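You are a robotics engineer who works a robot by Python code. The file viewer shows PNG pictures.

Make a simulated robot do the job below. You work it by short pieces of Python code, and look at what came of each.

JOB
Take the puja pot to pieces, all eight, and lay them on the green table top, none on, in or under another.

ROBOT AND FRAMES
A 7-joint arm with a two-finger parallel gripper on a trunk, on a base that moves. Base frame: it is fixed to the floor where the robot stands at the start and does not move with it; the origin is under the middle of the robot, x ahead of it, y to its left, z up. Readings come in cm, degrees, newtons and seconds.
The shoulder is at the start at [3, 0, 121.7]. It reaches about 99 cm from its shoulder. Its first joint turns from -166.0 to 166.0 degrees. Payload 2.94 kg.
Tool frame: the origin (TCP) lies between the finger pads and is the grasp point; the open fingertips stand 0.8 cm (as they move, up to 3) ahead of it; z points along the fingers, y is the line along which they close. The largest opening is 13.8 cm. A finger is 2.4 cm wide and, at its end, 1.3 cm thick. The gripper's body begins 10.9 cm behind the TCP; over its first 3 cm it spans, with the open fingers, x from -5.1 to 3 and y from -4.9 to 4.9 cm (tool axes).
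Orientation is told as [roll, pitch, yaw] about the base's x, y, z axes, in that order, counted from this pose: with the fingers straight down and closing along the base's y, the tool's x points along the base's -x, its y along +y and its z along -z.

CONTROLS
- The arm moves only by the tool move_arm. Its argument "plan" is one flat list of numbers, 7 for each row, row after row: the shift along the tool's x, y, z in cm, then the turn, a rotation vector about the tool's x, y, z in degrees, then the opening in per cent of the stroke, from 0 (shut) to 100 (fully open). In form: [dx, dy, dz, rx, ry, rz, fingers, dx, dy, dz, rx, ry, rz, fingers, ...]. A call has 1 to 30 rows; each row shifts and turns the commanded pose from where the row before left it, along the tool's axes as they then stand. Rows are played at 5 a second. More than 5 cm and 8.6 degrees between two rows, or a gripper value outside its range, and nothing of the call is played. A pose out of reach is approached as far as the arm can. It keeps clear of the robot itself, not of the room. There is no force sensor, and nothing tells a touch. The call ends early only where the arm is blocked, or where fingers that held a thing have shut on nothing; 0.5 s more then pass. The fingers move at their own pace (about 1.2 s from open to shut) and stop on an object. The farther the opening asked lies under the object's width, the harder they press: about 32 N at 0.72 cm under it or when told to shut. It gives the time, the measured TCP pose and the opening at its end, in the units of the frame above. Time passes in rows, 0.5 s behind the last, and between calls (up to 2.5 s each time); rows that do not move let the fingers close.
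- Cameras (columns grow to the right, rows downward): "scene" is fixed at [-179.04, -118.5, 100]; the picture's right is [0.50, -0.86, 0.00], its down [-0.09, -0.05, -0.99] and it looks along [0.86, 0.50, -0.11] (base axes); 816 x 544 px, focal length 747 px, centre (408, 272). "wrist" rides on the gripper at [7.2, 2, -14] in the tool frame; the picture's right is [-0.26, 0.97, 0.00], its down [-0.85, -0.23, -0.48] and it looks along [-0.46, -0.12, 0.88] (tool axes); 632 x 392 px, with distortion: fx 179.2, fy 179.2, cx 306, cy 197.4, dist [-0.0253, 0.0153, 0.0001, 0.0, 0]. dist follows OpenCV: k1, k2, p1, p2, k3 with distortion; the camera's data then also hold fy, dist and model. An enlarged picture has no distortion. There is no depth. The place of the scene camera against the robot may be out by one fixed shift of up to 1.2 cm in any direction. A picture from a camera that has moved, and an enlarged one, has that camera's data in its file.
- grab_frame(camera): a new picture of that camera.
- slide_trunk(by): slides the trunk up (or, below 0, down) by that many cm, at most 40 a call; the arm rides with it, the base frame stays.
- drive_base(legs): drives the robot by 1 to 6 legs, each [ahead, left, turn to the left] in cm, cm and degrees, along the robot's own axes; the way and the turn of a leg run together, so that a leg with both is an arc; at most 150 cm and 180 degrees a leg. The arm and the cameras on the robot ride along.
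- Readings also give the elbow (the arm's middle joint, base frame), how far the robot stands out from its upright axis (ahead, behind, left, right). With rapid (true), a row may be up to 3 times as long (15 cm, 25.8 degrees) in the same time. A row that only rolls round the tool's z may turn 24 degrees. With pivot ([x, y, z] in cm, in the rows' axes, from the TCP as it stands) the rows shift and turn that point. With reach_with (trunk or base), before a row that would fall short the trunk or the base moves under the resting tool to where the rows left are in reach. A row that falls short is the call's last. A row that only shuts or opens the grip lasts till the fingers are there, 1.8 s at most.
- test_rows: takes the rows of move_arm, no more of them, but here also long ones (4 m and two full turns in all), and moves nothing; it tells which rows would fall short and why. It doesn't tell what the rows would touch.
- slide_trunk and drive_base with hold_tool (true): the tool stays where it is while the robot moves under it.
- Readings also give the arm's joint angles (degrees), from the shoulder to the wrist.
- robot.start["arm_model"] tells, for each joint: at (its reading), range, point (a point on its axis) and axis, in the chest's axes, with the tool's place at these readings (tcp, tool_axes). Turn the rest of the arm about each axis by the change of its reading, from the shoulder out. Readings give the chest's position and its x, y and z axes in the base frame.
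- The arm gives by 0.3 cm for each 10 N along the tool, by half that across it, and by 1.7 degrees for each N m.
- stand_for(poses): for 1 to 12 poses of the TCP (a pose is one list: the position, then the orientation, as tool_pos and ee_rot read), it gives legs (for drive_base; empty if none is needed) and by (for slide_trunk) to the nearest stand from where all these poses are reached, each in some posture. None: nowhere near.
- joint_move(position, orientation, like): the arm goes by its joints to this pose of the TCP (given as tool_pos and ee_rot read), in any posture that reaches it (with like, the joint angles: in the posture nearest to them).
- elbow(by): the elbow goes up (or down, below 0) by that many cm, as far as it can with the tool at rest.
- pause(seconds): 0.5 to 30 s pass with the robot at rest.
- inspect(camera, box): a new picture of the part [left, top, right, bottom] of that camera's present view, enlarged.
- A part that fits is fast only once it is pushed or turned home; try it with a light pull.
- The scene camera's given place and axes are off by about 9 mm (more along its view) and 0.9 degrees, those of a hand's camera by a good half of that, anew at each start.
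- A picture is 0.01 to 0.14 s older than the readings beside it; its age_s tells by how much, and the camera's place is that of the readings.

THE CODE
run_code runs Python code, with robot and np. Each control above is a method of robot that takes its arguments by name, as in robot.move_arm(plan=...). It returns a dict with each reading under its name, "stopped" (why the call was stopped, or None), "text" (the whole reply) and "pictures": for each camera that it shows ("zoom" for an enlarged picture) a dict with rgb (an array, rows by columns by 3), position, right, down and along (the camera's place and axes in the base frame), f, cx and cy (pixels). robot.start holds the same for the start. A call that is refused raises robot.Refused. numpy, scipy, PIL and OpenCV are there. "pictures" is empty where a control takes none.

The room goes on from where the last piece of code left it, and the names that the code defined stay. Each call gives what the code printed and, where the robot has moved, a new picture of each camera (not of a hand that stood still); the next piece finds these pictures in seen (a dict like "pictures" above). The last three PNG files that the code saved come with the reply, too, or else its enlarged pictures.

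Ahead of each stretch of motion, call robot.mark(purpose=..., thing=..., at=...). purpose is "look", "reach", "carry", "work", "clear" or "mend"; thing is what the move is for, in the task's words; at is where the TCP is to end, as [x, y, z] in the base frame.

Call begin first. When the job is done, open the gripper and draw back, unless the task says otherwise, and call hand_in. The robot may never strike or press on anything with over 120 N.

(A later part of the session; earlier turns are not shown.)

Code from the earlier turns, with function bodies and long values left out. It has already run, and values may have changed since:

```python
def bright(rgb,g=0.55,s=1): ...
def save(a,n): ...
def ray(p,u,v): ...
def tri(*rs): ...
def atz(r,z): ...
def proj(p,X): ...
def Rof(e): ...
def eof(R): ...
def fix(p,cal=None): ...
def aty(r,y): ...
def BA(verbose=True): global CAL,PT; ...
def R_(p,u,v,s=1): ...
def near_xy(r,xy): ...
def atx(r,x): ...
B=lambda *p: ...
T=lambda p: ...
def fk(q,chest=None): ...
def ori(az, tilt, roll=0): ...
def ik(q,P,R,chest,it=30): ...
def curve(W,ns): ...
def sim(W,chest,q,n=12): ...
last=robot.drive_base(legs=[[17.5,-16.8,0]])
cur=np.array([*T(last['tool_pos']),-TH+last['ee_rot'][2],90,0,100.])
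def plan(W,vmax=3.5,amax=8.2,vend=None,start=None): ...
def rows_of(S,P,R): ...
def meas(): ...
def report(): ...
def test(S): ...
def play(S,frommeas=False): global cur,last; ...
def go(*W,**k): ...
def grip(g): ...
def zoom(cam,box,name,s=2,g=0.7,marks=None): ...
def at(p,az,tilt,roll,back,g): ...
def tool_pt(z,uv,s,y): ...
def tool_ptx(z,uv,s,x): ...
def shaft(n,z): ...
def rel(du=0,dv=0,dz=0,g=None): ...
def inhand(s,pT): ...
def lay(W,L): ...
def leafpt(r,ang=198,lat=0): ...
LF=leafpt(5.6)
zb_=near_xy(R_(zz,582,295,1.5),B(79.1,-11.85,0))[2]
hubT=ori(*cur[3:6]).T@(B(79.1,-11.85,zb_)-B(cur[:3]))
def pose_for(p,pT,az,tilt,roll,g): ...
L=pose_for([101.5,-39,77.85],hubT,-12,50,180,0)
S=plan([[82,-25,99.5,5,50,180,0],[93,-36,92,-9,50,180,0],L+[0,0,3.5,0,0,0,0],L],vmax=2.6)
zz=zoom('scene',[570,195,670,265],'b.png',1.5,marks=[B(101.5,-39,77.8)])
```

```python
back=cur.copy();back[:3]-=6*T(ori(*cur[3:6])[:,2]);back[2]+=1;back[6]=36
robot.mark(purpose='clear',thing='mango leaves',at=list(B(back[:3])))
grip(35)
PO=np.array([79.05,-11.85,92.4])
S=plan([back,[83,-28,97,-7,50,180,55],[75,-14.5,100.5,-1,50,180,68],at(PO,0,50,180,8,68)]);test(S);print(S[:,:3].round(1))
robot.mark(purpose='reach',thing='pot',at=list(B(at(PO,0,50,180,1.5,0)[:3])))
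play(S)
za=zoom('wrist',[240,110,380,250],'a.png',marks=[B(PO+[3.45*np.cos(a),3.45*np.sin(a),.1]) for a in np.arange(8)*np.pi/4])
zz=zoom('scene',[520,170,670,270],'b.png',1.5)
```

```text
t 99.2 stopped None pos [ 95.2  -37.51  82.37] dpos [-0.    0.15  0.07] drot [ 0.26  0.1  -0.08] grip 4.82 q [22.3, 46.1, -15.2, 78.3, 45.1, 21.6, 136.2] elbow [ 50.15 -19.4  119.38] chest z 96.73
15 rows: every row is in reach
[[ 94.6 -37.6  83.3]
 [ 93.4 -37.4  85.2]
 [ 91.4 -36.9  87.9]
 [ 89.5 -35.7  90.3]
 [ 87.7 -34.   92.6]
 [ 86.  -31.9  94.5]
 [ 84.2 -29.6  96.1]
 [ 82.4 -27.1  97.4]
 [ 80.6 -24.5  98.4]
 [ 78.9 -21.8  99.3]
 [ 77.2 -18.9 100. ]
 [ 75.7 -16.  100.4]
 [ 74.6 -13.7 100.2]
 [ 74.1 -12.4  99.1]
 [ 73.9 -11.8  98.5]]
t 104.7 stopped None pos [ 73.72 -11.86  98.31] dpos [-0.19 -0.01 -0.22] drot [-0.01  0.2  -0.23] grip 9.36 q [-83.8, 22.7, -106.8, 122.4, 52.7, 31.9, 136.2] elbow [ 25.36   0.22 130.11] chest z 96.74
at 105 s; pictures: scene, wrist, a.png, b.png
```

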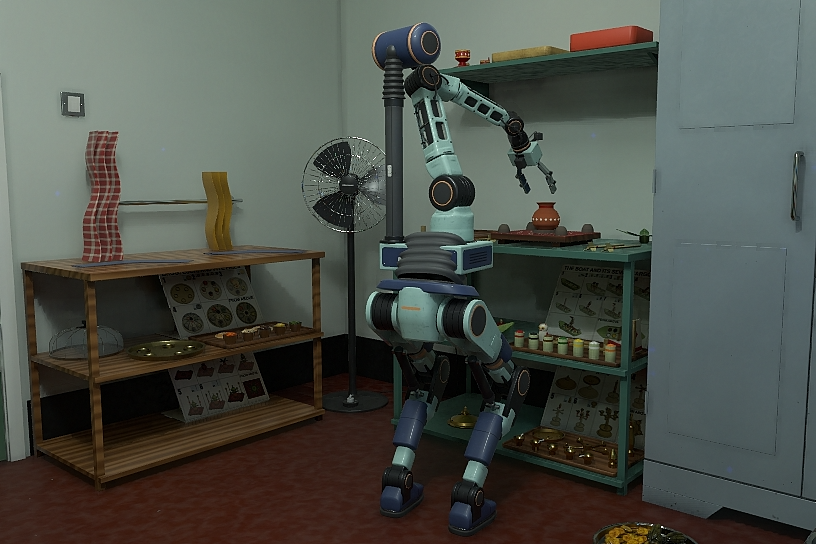

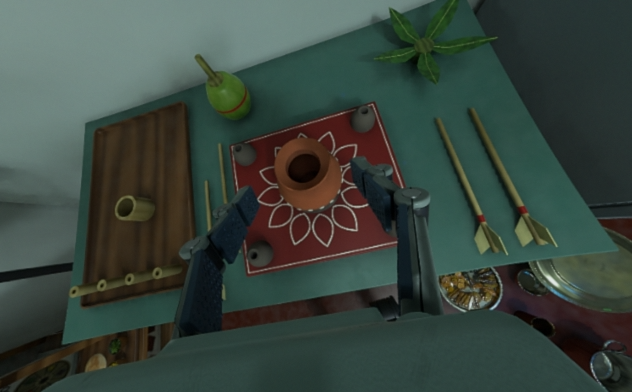

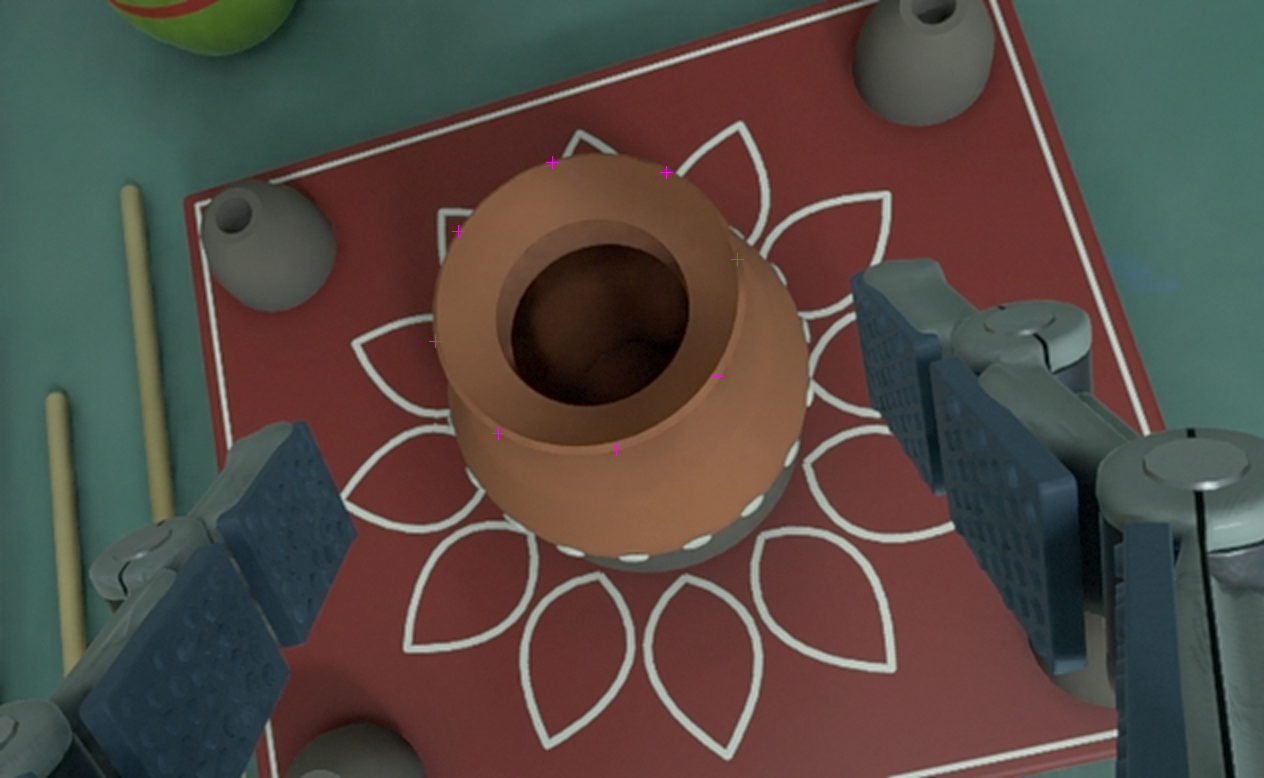

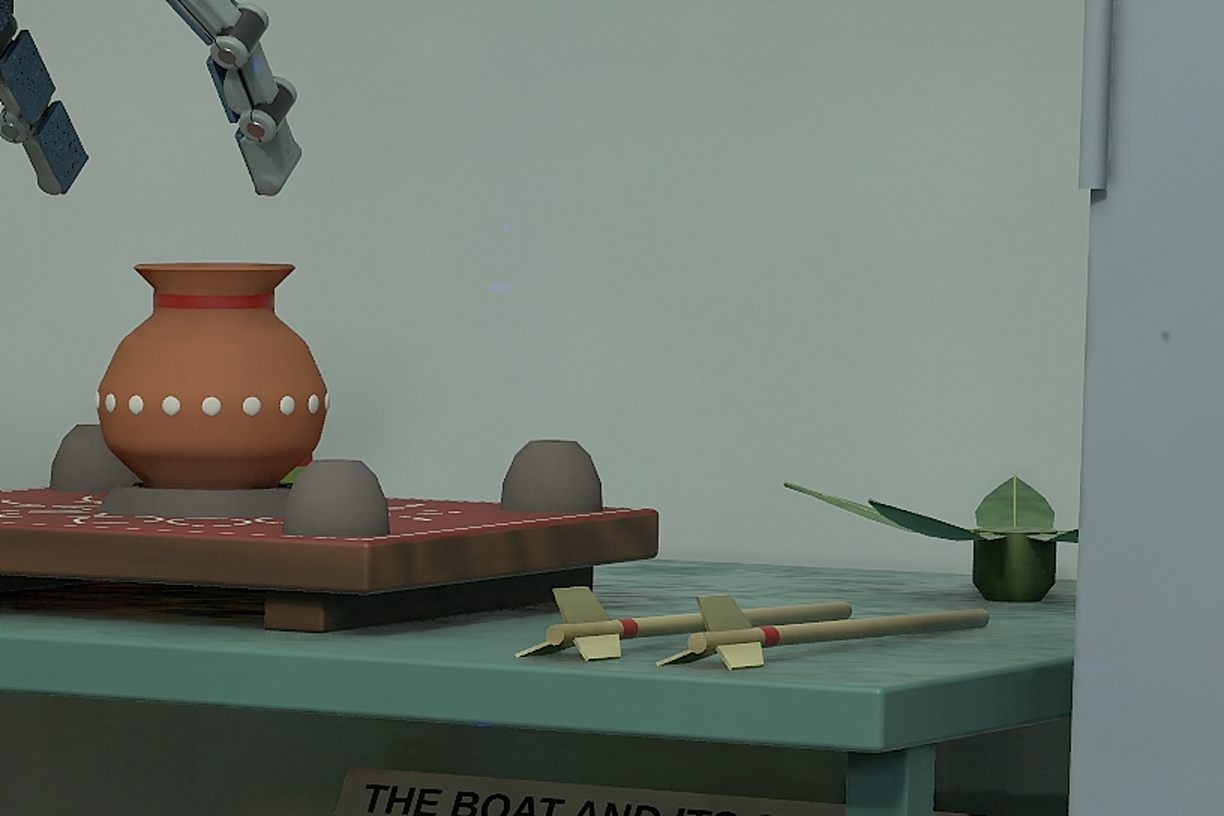

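```python
PO=np.array([79.05,-11.88,92.5])
go(at(PO,0,50,180,1.4,64),vmax=2)
grip(0)
assert 6.4<last['grip_width']<7.3
G_pot=cur.copy()
robot.mark(purpose='work',thing='pot',at=list(B(rel(dz=5)[:3])))
go(rel(dz=5),vmax=1.2)
za=zoom('wrist',[220,90,420,290],'a.png')
zz=zoom('scene',[500,160,600,250],'b.png',1.5)
```

```text
t 106.4 stopped None pos [ 78.03 -11.78  93.44] dpos [-0.12  0.1  -0.13] drot [-0.04  0.1  -0.31] grip 8.96 q [-57.6, 20.7, -77.4, 119.6, 59.1, 24.1, 130.4] elbow [ 31.07  -1.83 130.15] chest z 96.74
t 107.4 stopped None pos [ 78.03 -11.73  93.44] dpos [-0.12  0.15 -0.13] drot [-0.21  0.   -0.23] grip 6.94 q [-57.8, 20.8, -77.5, 119.6, 59.0, 24.0, 130.5] elbow [ 31.07  -1.83 130.15] chest z 96.74
t 109.1 stopped None pos [ 78.07 -11.75  98.48] dpos [-0.08  0.13 -0.09] drot [ 0.16 -0.1  -0.31] grip 6.94 q [-66.7, 22.5, -89.9, 114.6, 51.5, 32.6, 139.0] elbow [ 29.07  -0.27 130.23] chest z 96.74
at 109 s; pictures: scene, wrist, a.png, b.png
```

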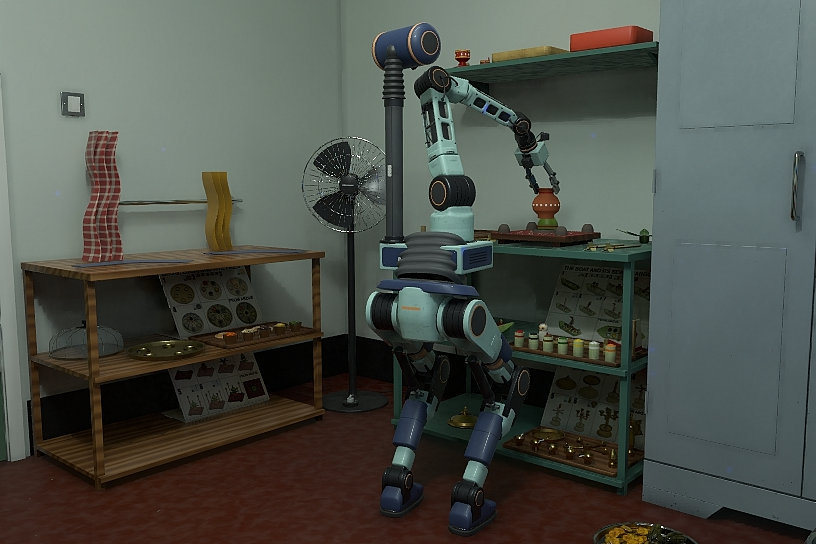

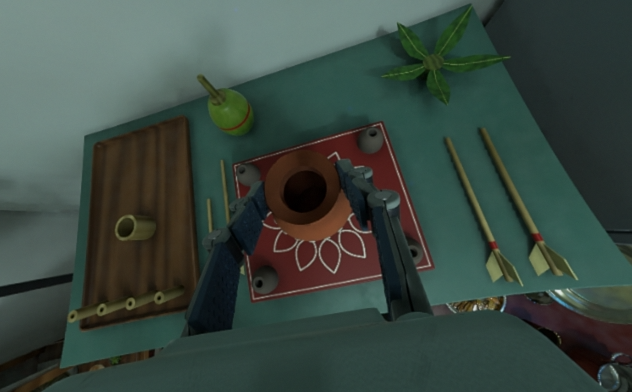

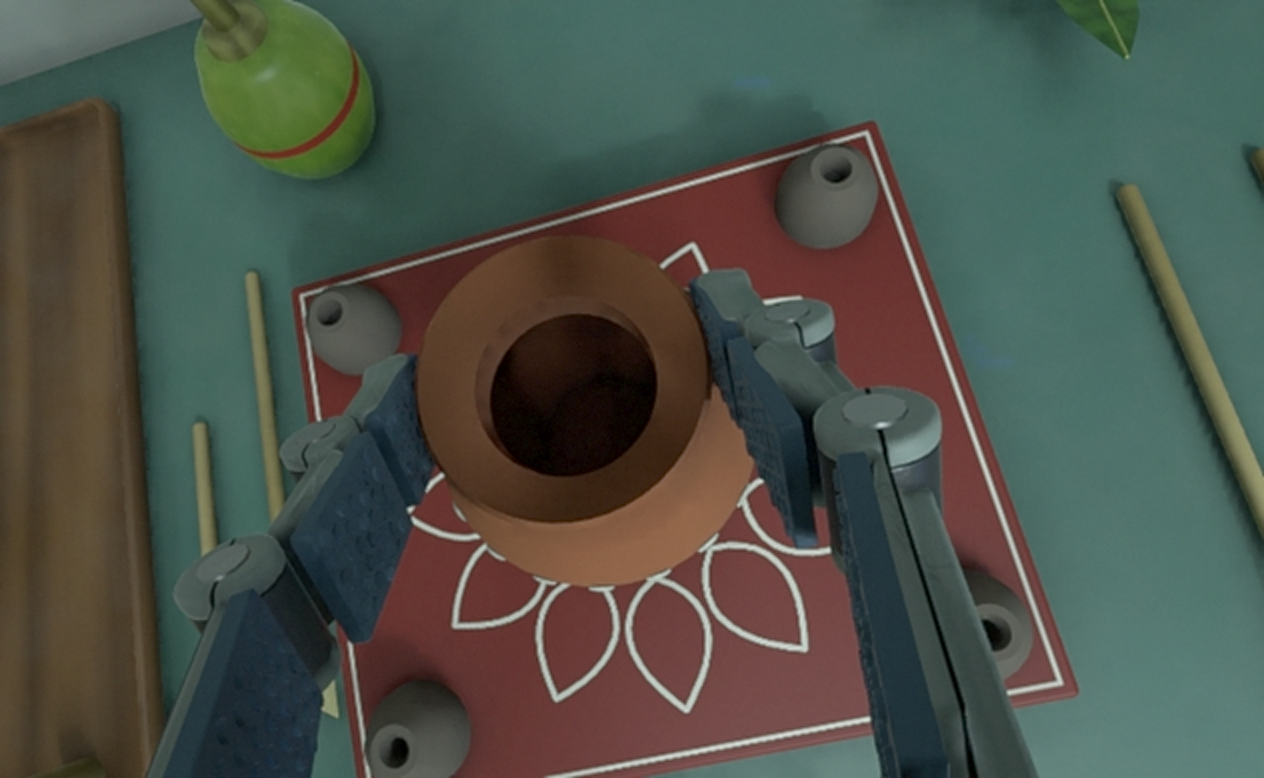

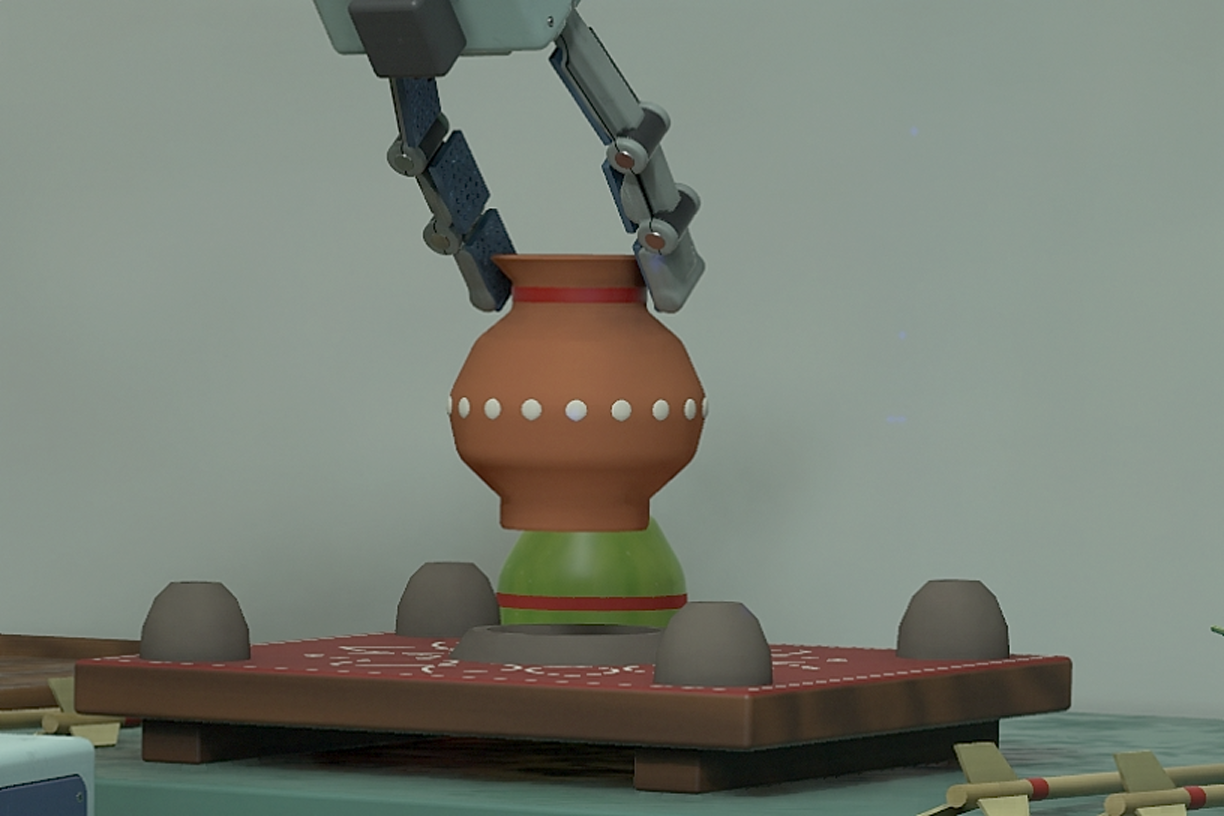

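```python
zb_=near_xy(R_(zz,575,527.5,1.5),B(79.05,-11.85,0))[2];print('pot bottom',zb_)
L=cur.copy();L[:3]=[101.3,-15.5,cur[2]-(zb_-77.82)];print(L)
robot.mark(purpose='carry',thing='pot',at=list(B(L[:3])))
S=plan([[90,-13.7,98.6,0,50,180,0],[98.5,-15.1,96.5,0,50,180,0],L+[0,0,3,0,0,0,0],L],vmax=2.4);test(S);print(S[:,:3].round(1))
play(S)
zz=zoom('scene',[530,170,650,260],'b.png',1.5,marks=[B(102.2,-15.5,77.8),B(102.2,-15.5,77.8+10.65)])
```

```text
pot bottom 87.01301215559998
[101.3  -15.5   89.38   0.    50.   180.     0.  ]
15 rows: every row is in reach
[[ 79.  -12.   98.6]
 [ 80.5 -12.2  98.6]
 [ 82.8 -12.6  98.6]
 [ 85.1 -12.9  98.6]
 [ 87.4 -13.3  98.6]
 [ 89.6 -13.6  98.6]
 [ 91.9 -14.   98.5]
 [ 94.2 -14.4  98.1]
 [ 96.4 -14.8  97.4]
 [ 98.5 -15.1  96.5]
 [100.2 -15.3  95. ]
 [101.2 -15.5  93. ]
 [101.3 -15.5  91.2]
 [101.3 -15.5  90. ]
 [101.3 -15.5  89.4]]
t 112.4 stopped None pos [101.13 -15.4   89.35] dpos [-0.17  0.1  -0.03] drot [-0.01  0.1  -0.23] grip 6.94 q [-14.6, 54.7, -54.5, 68.8, 67.8, 42.2, 140.5] elbow [ 51.71  -2.49 115.72] chest z 96.74
at 112 s; pictures: scene, wrist, b.png
```

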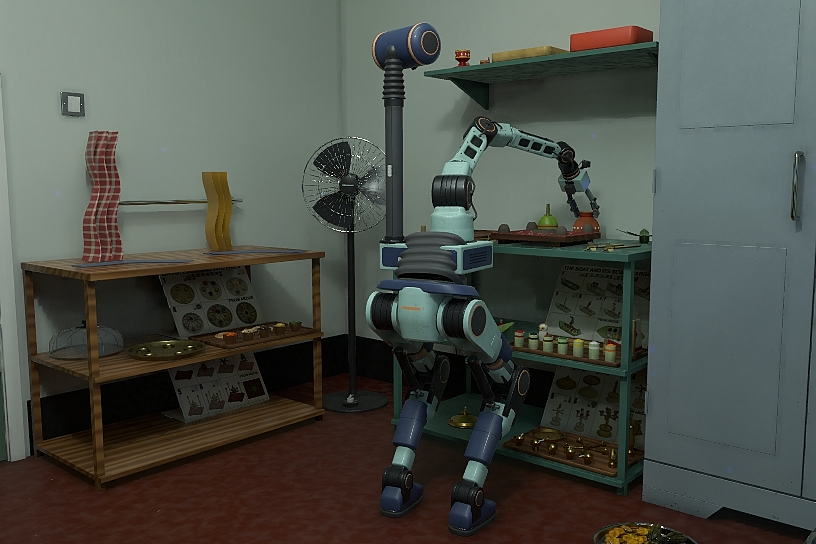

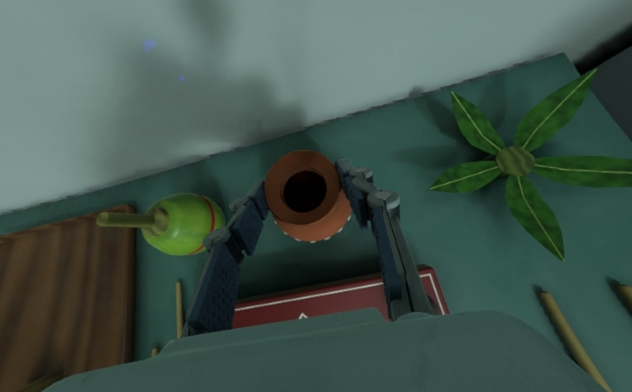

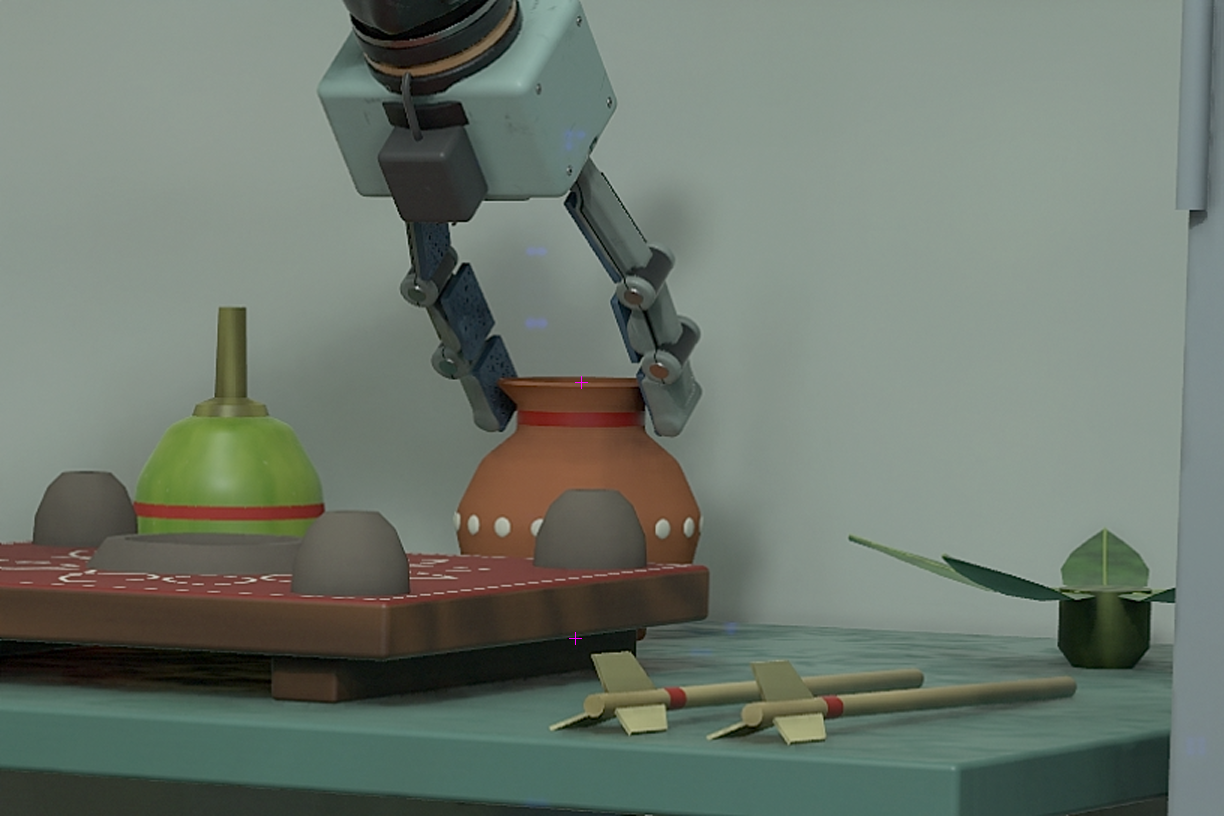

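```python
E=[80,-18,112,0,50,180,100]
robot.mark(purpose='clear',thing='pot',at=list(B(E[:3])))
grip(66)
back=cur.copy();back[:3]-=6*T(ori(*cur[3:6])[:,2]);back[6]=72
S=plan([back,E]);test(S);play(S)
za=zoom('wrist',[150,70,520,320],'a.png')
zz=zoom('scene',[465,175,665,275],'b.png',1.5)
```

```text
t 113.2 stopped None pos [101.18 -15.6   89.31] dpos [-0.12 -0.1  -0.07] drot [-0.11  0.1  -0.23] grip 9.12 q [-14.6, 54.7, -54.4, 68.9, 67.9, 42.0, 140.3] elbow [ 51.48  -2.5  115.89] chest z 96.74
12 rows: every row is in reach
t 116.1 stopped None pos [ 79.98 -17.86 111.86] dpos [-0.02  0.14 -0.14] drot [-0.01  0.1  -0.23] grip 13.67 q [-56.7, 19.1, -92.6, 93.3, 40.0, 52.5, 146.1] elbow [ 30.66  -3.29 130.58] chest z 96.76
at 116 s; pictures: scene, wrist, a.png, b.png
```

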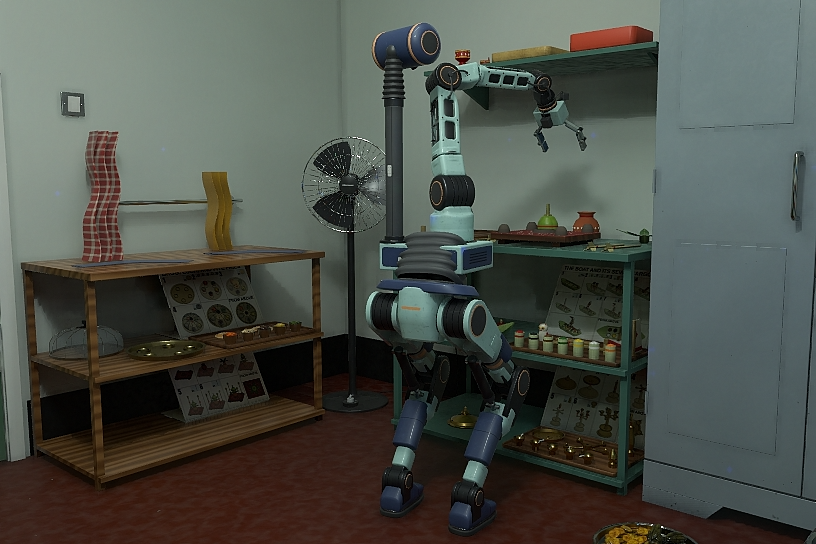

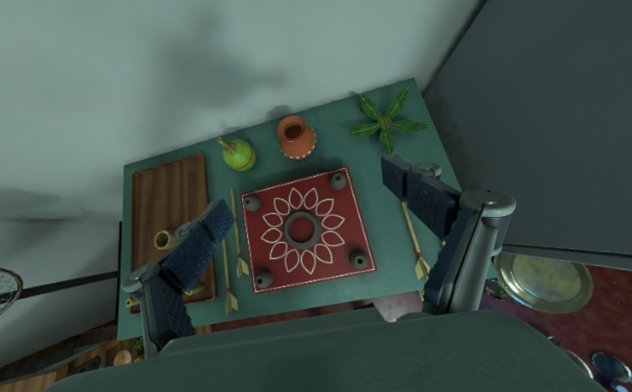

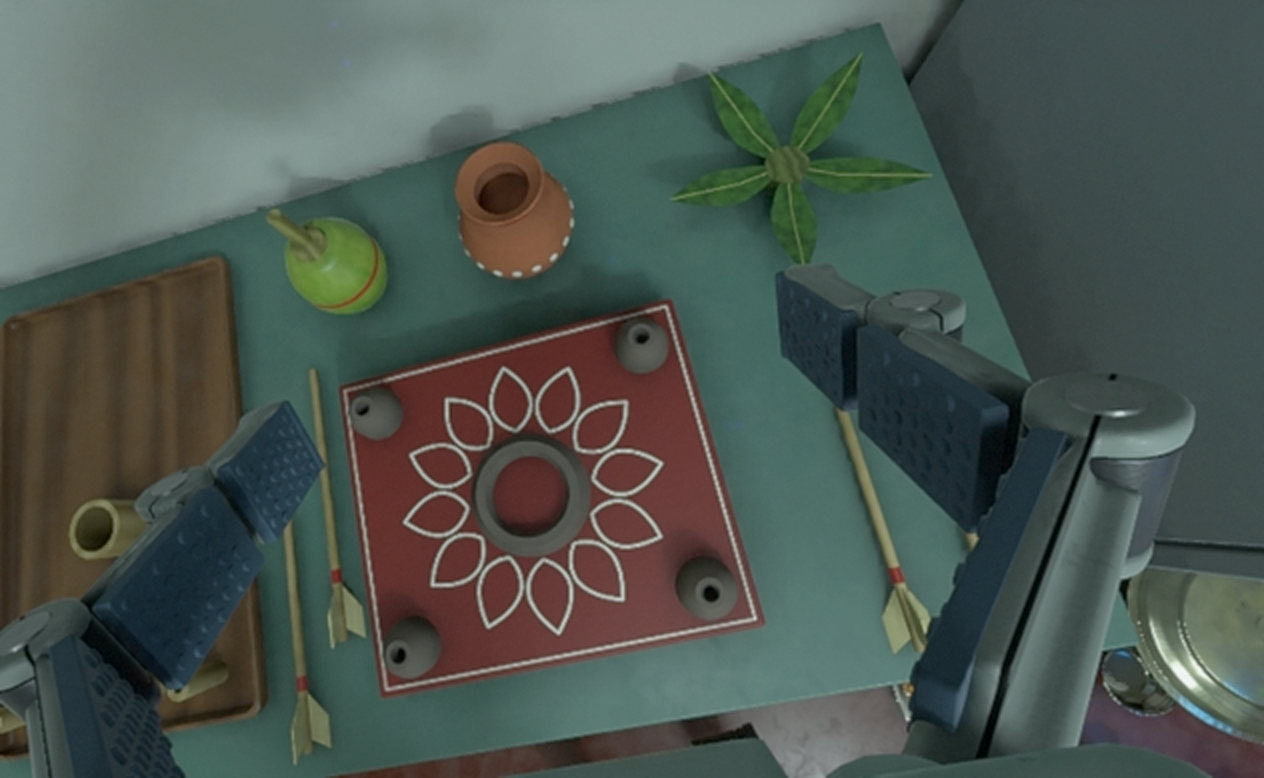

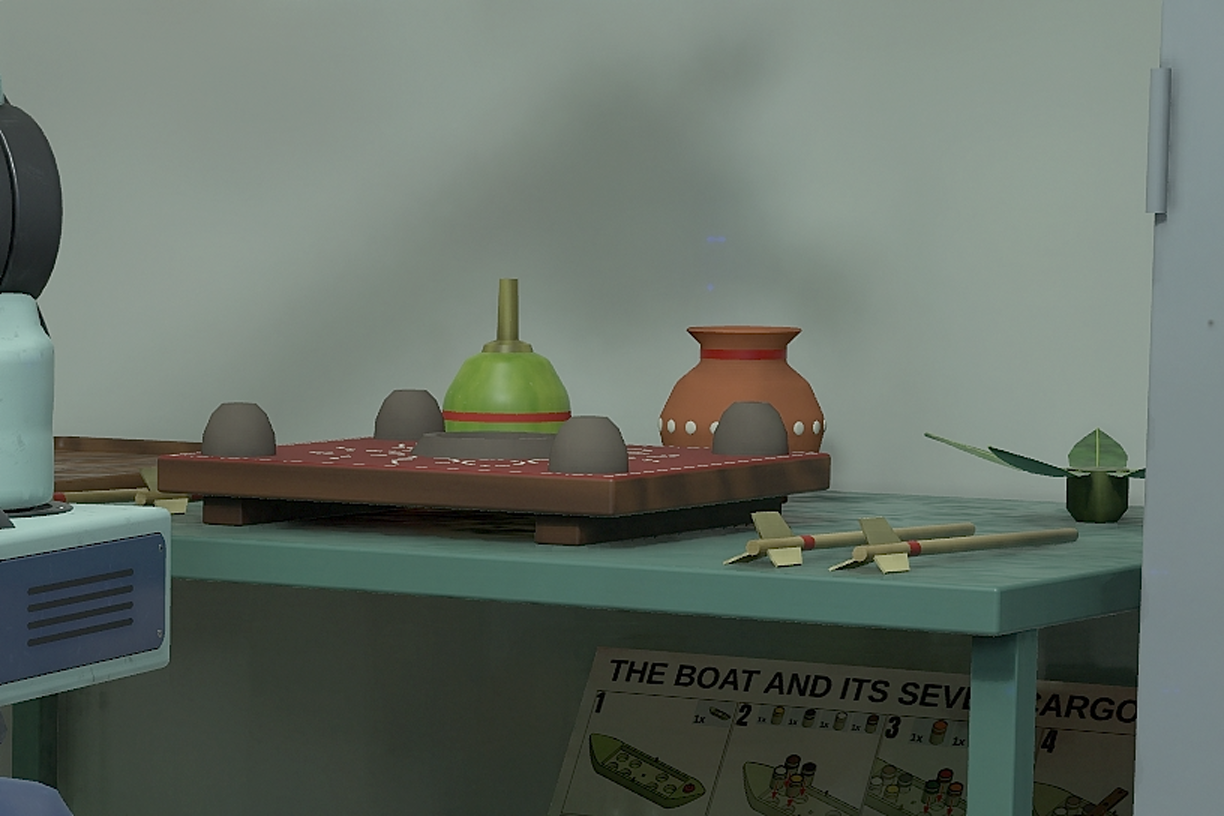

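Request:
hand_in()

```text
Handed in.
```

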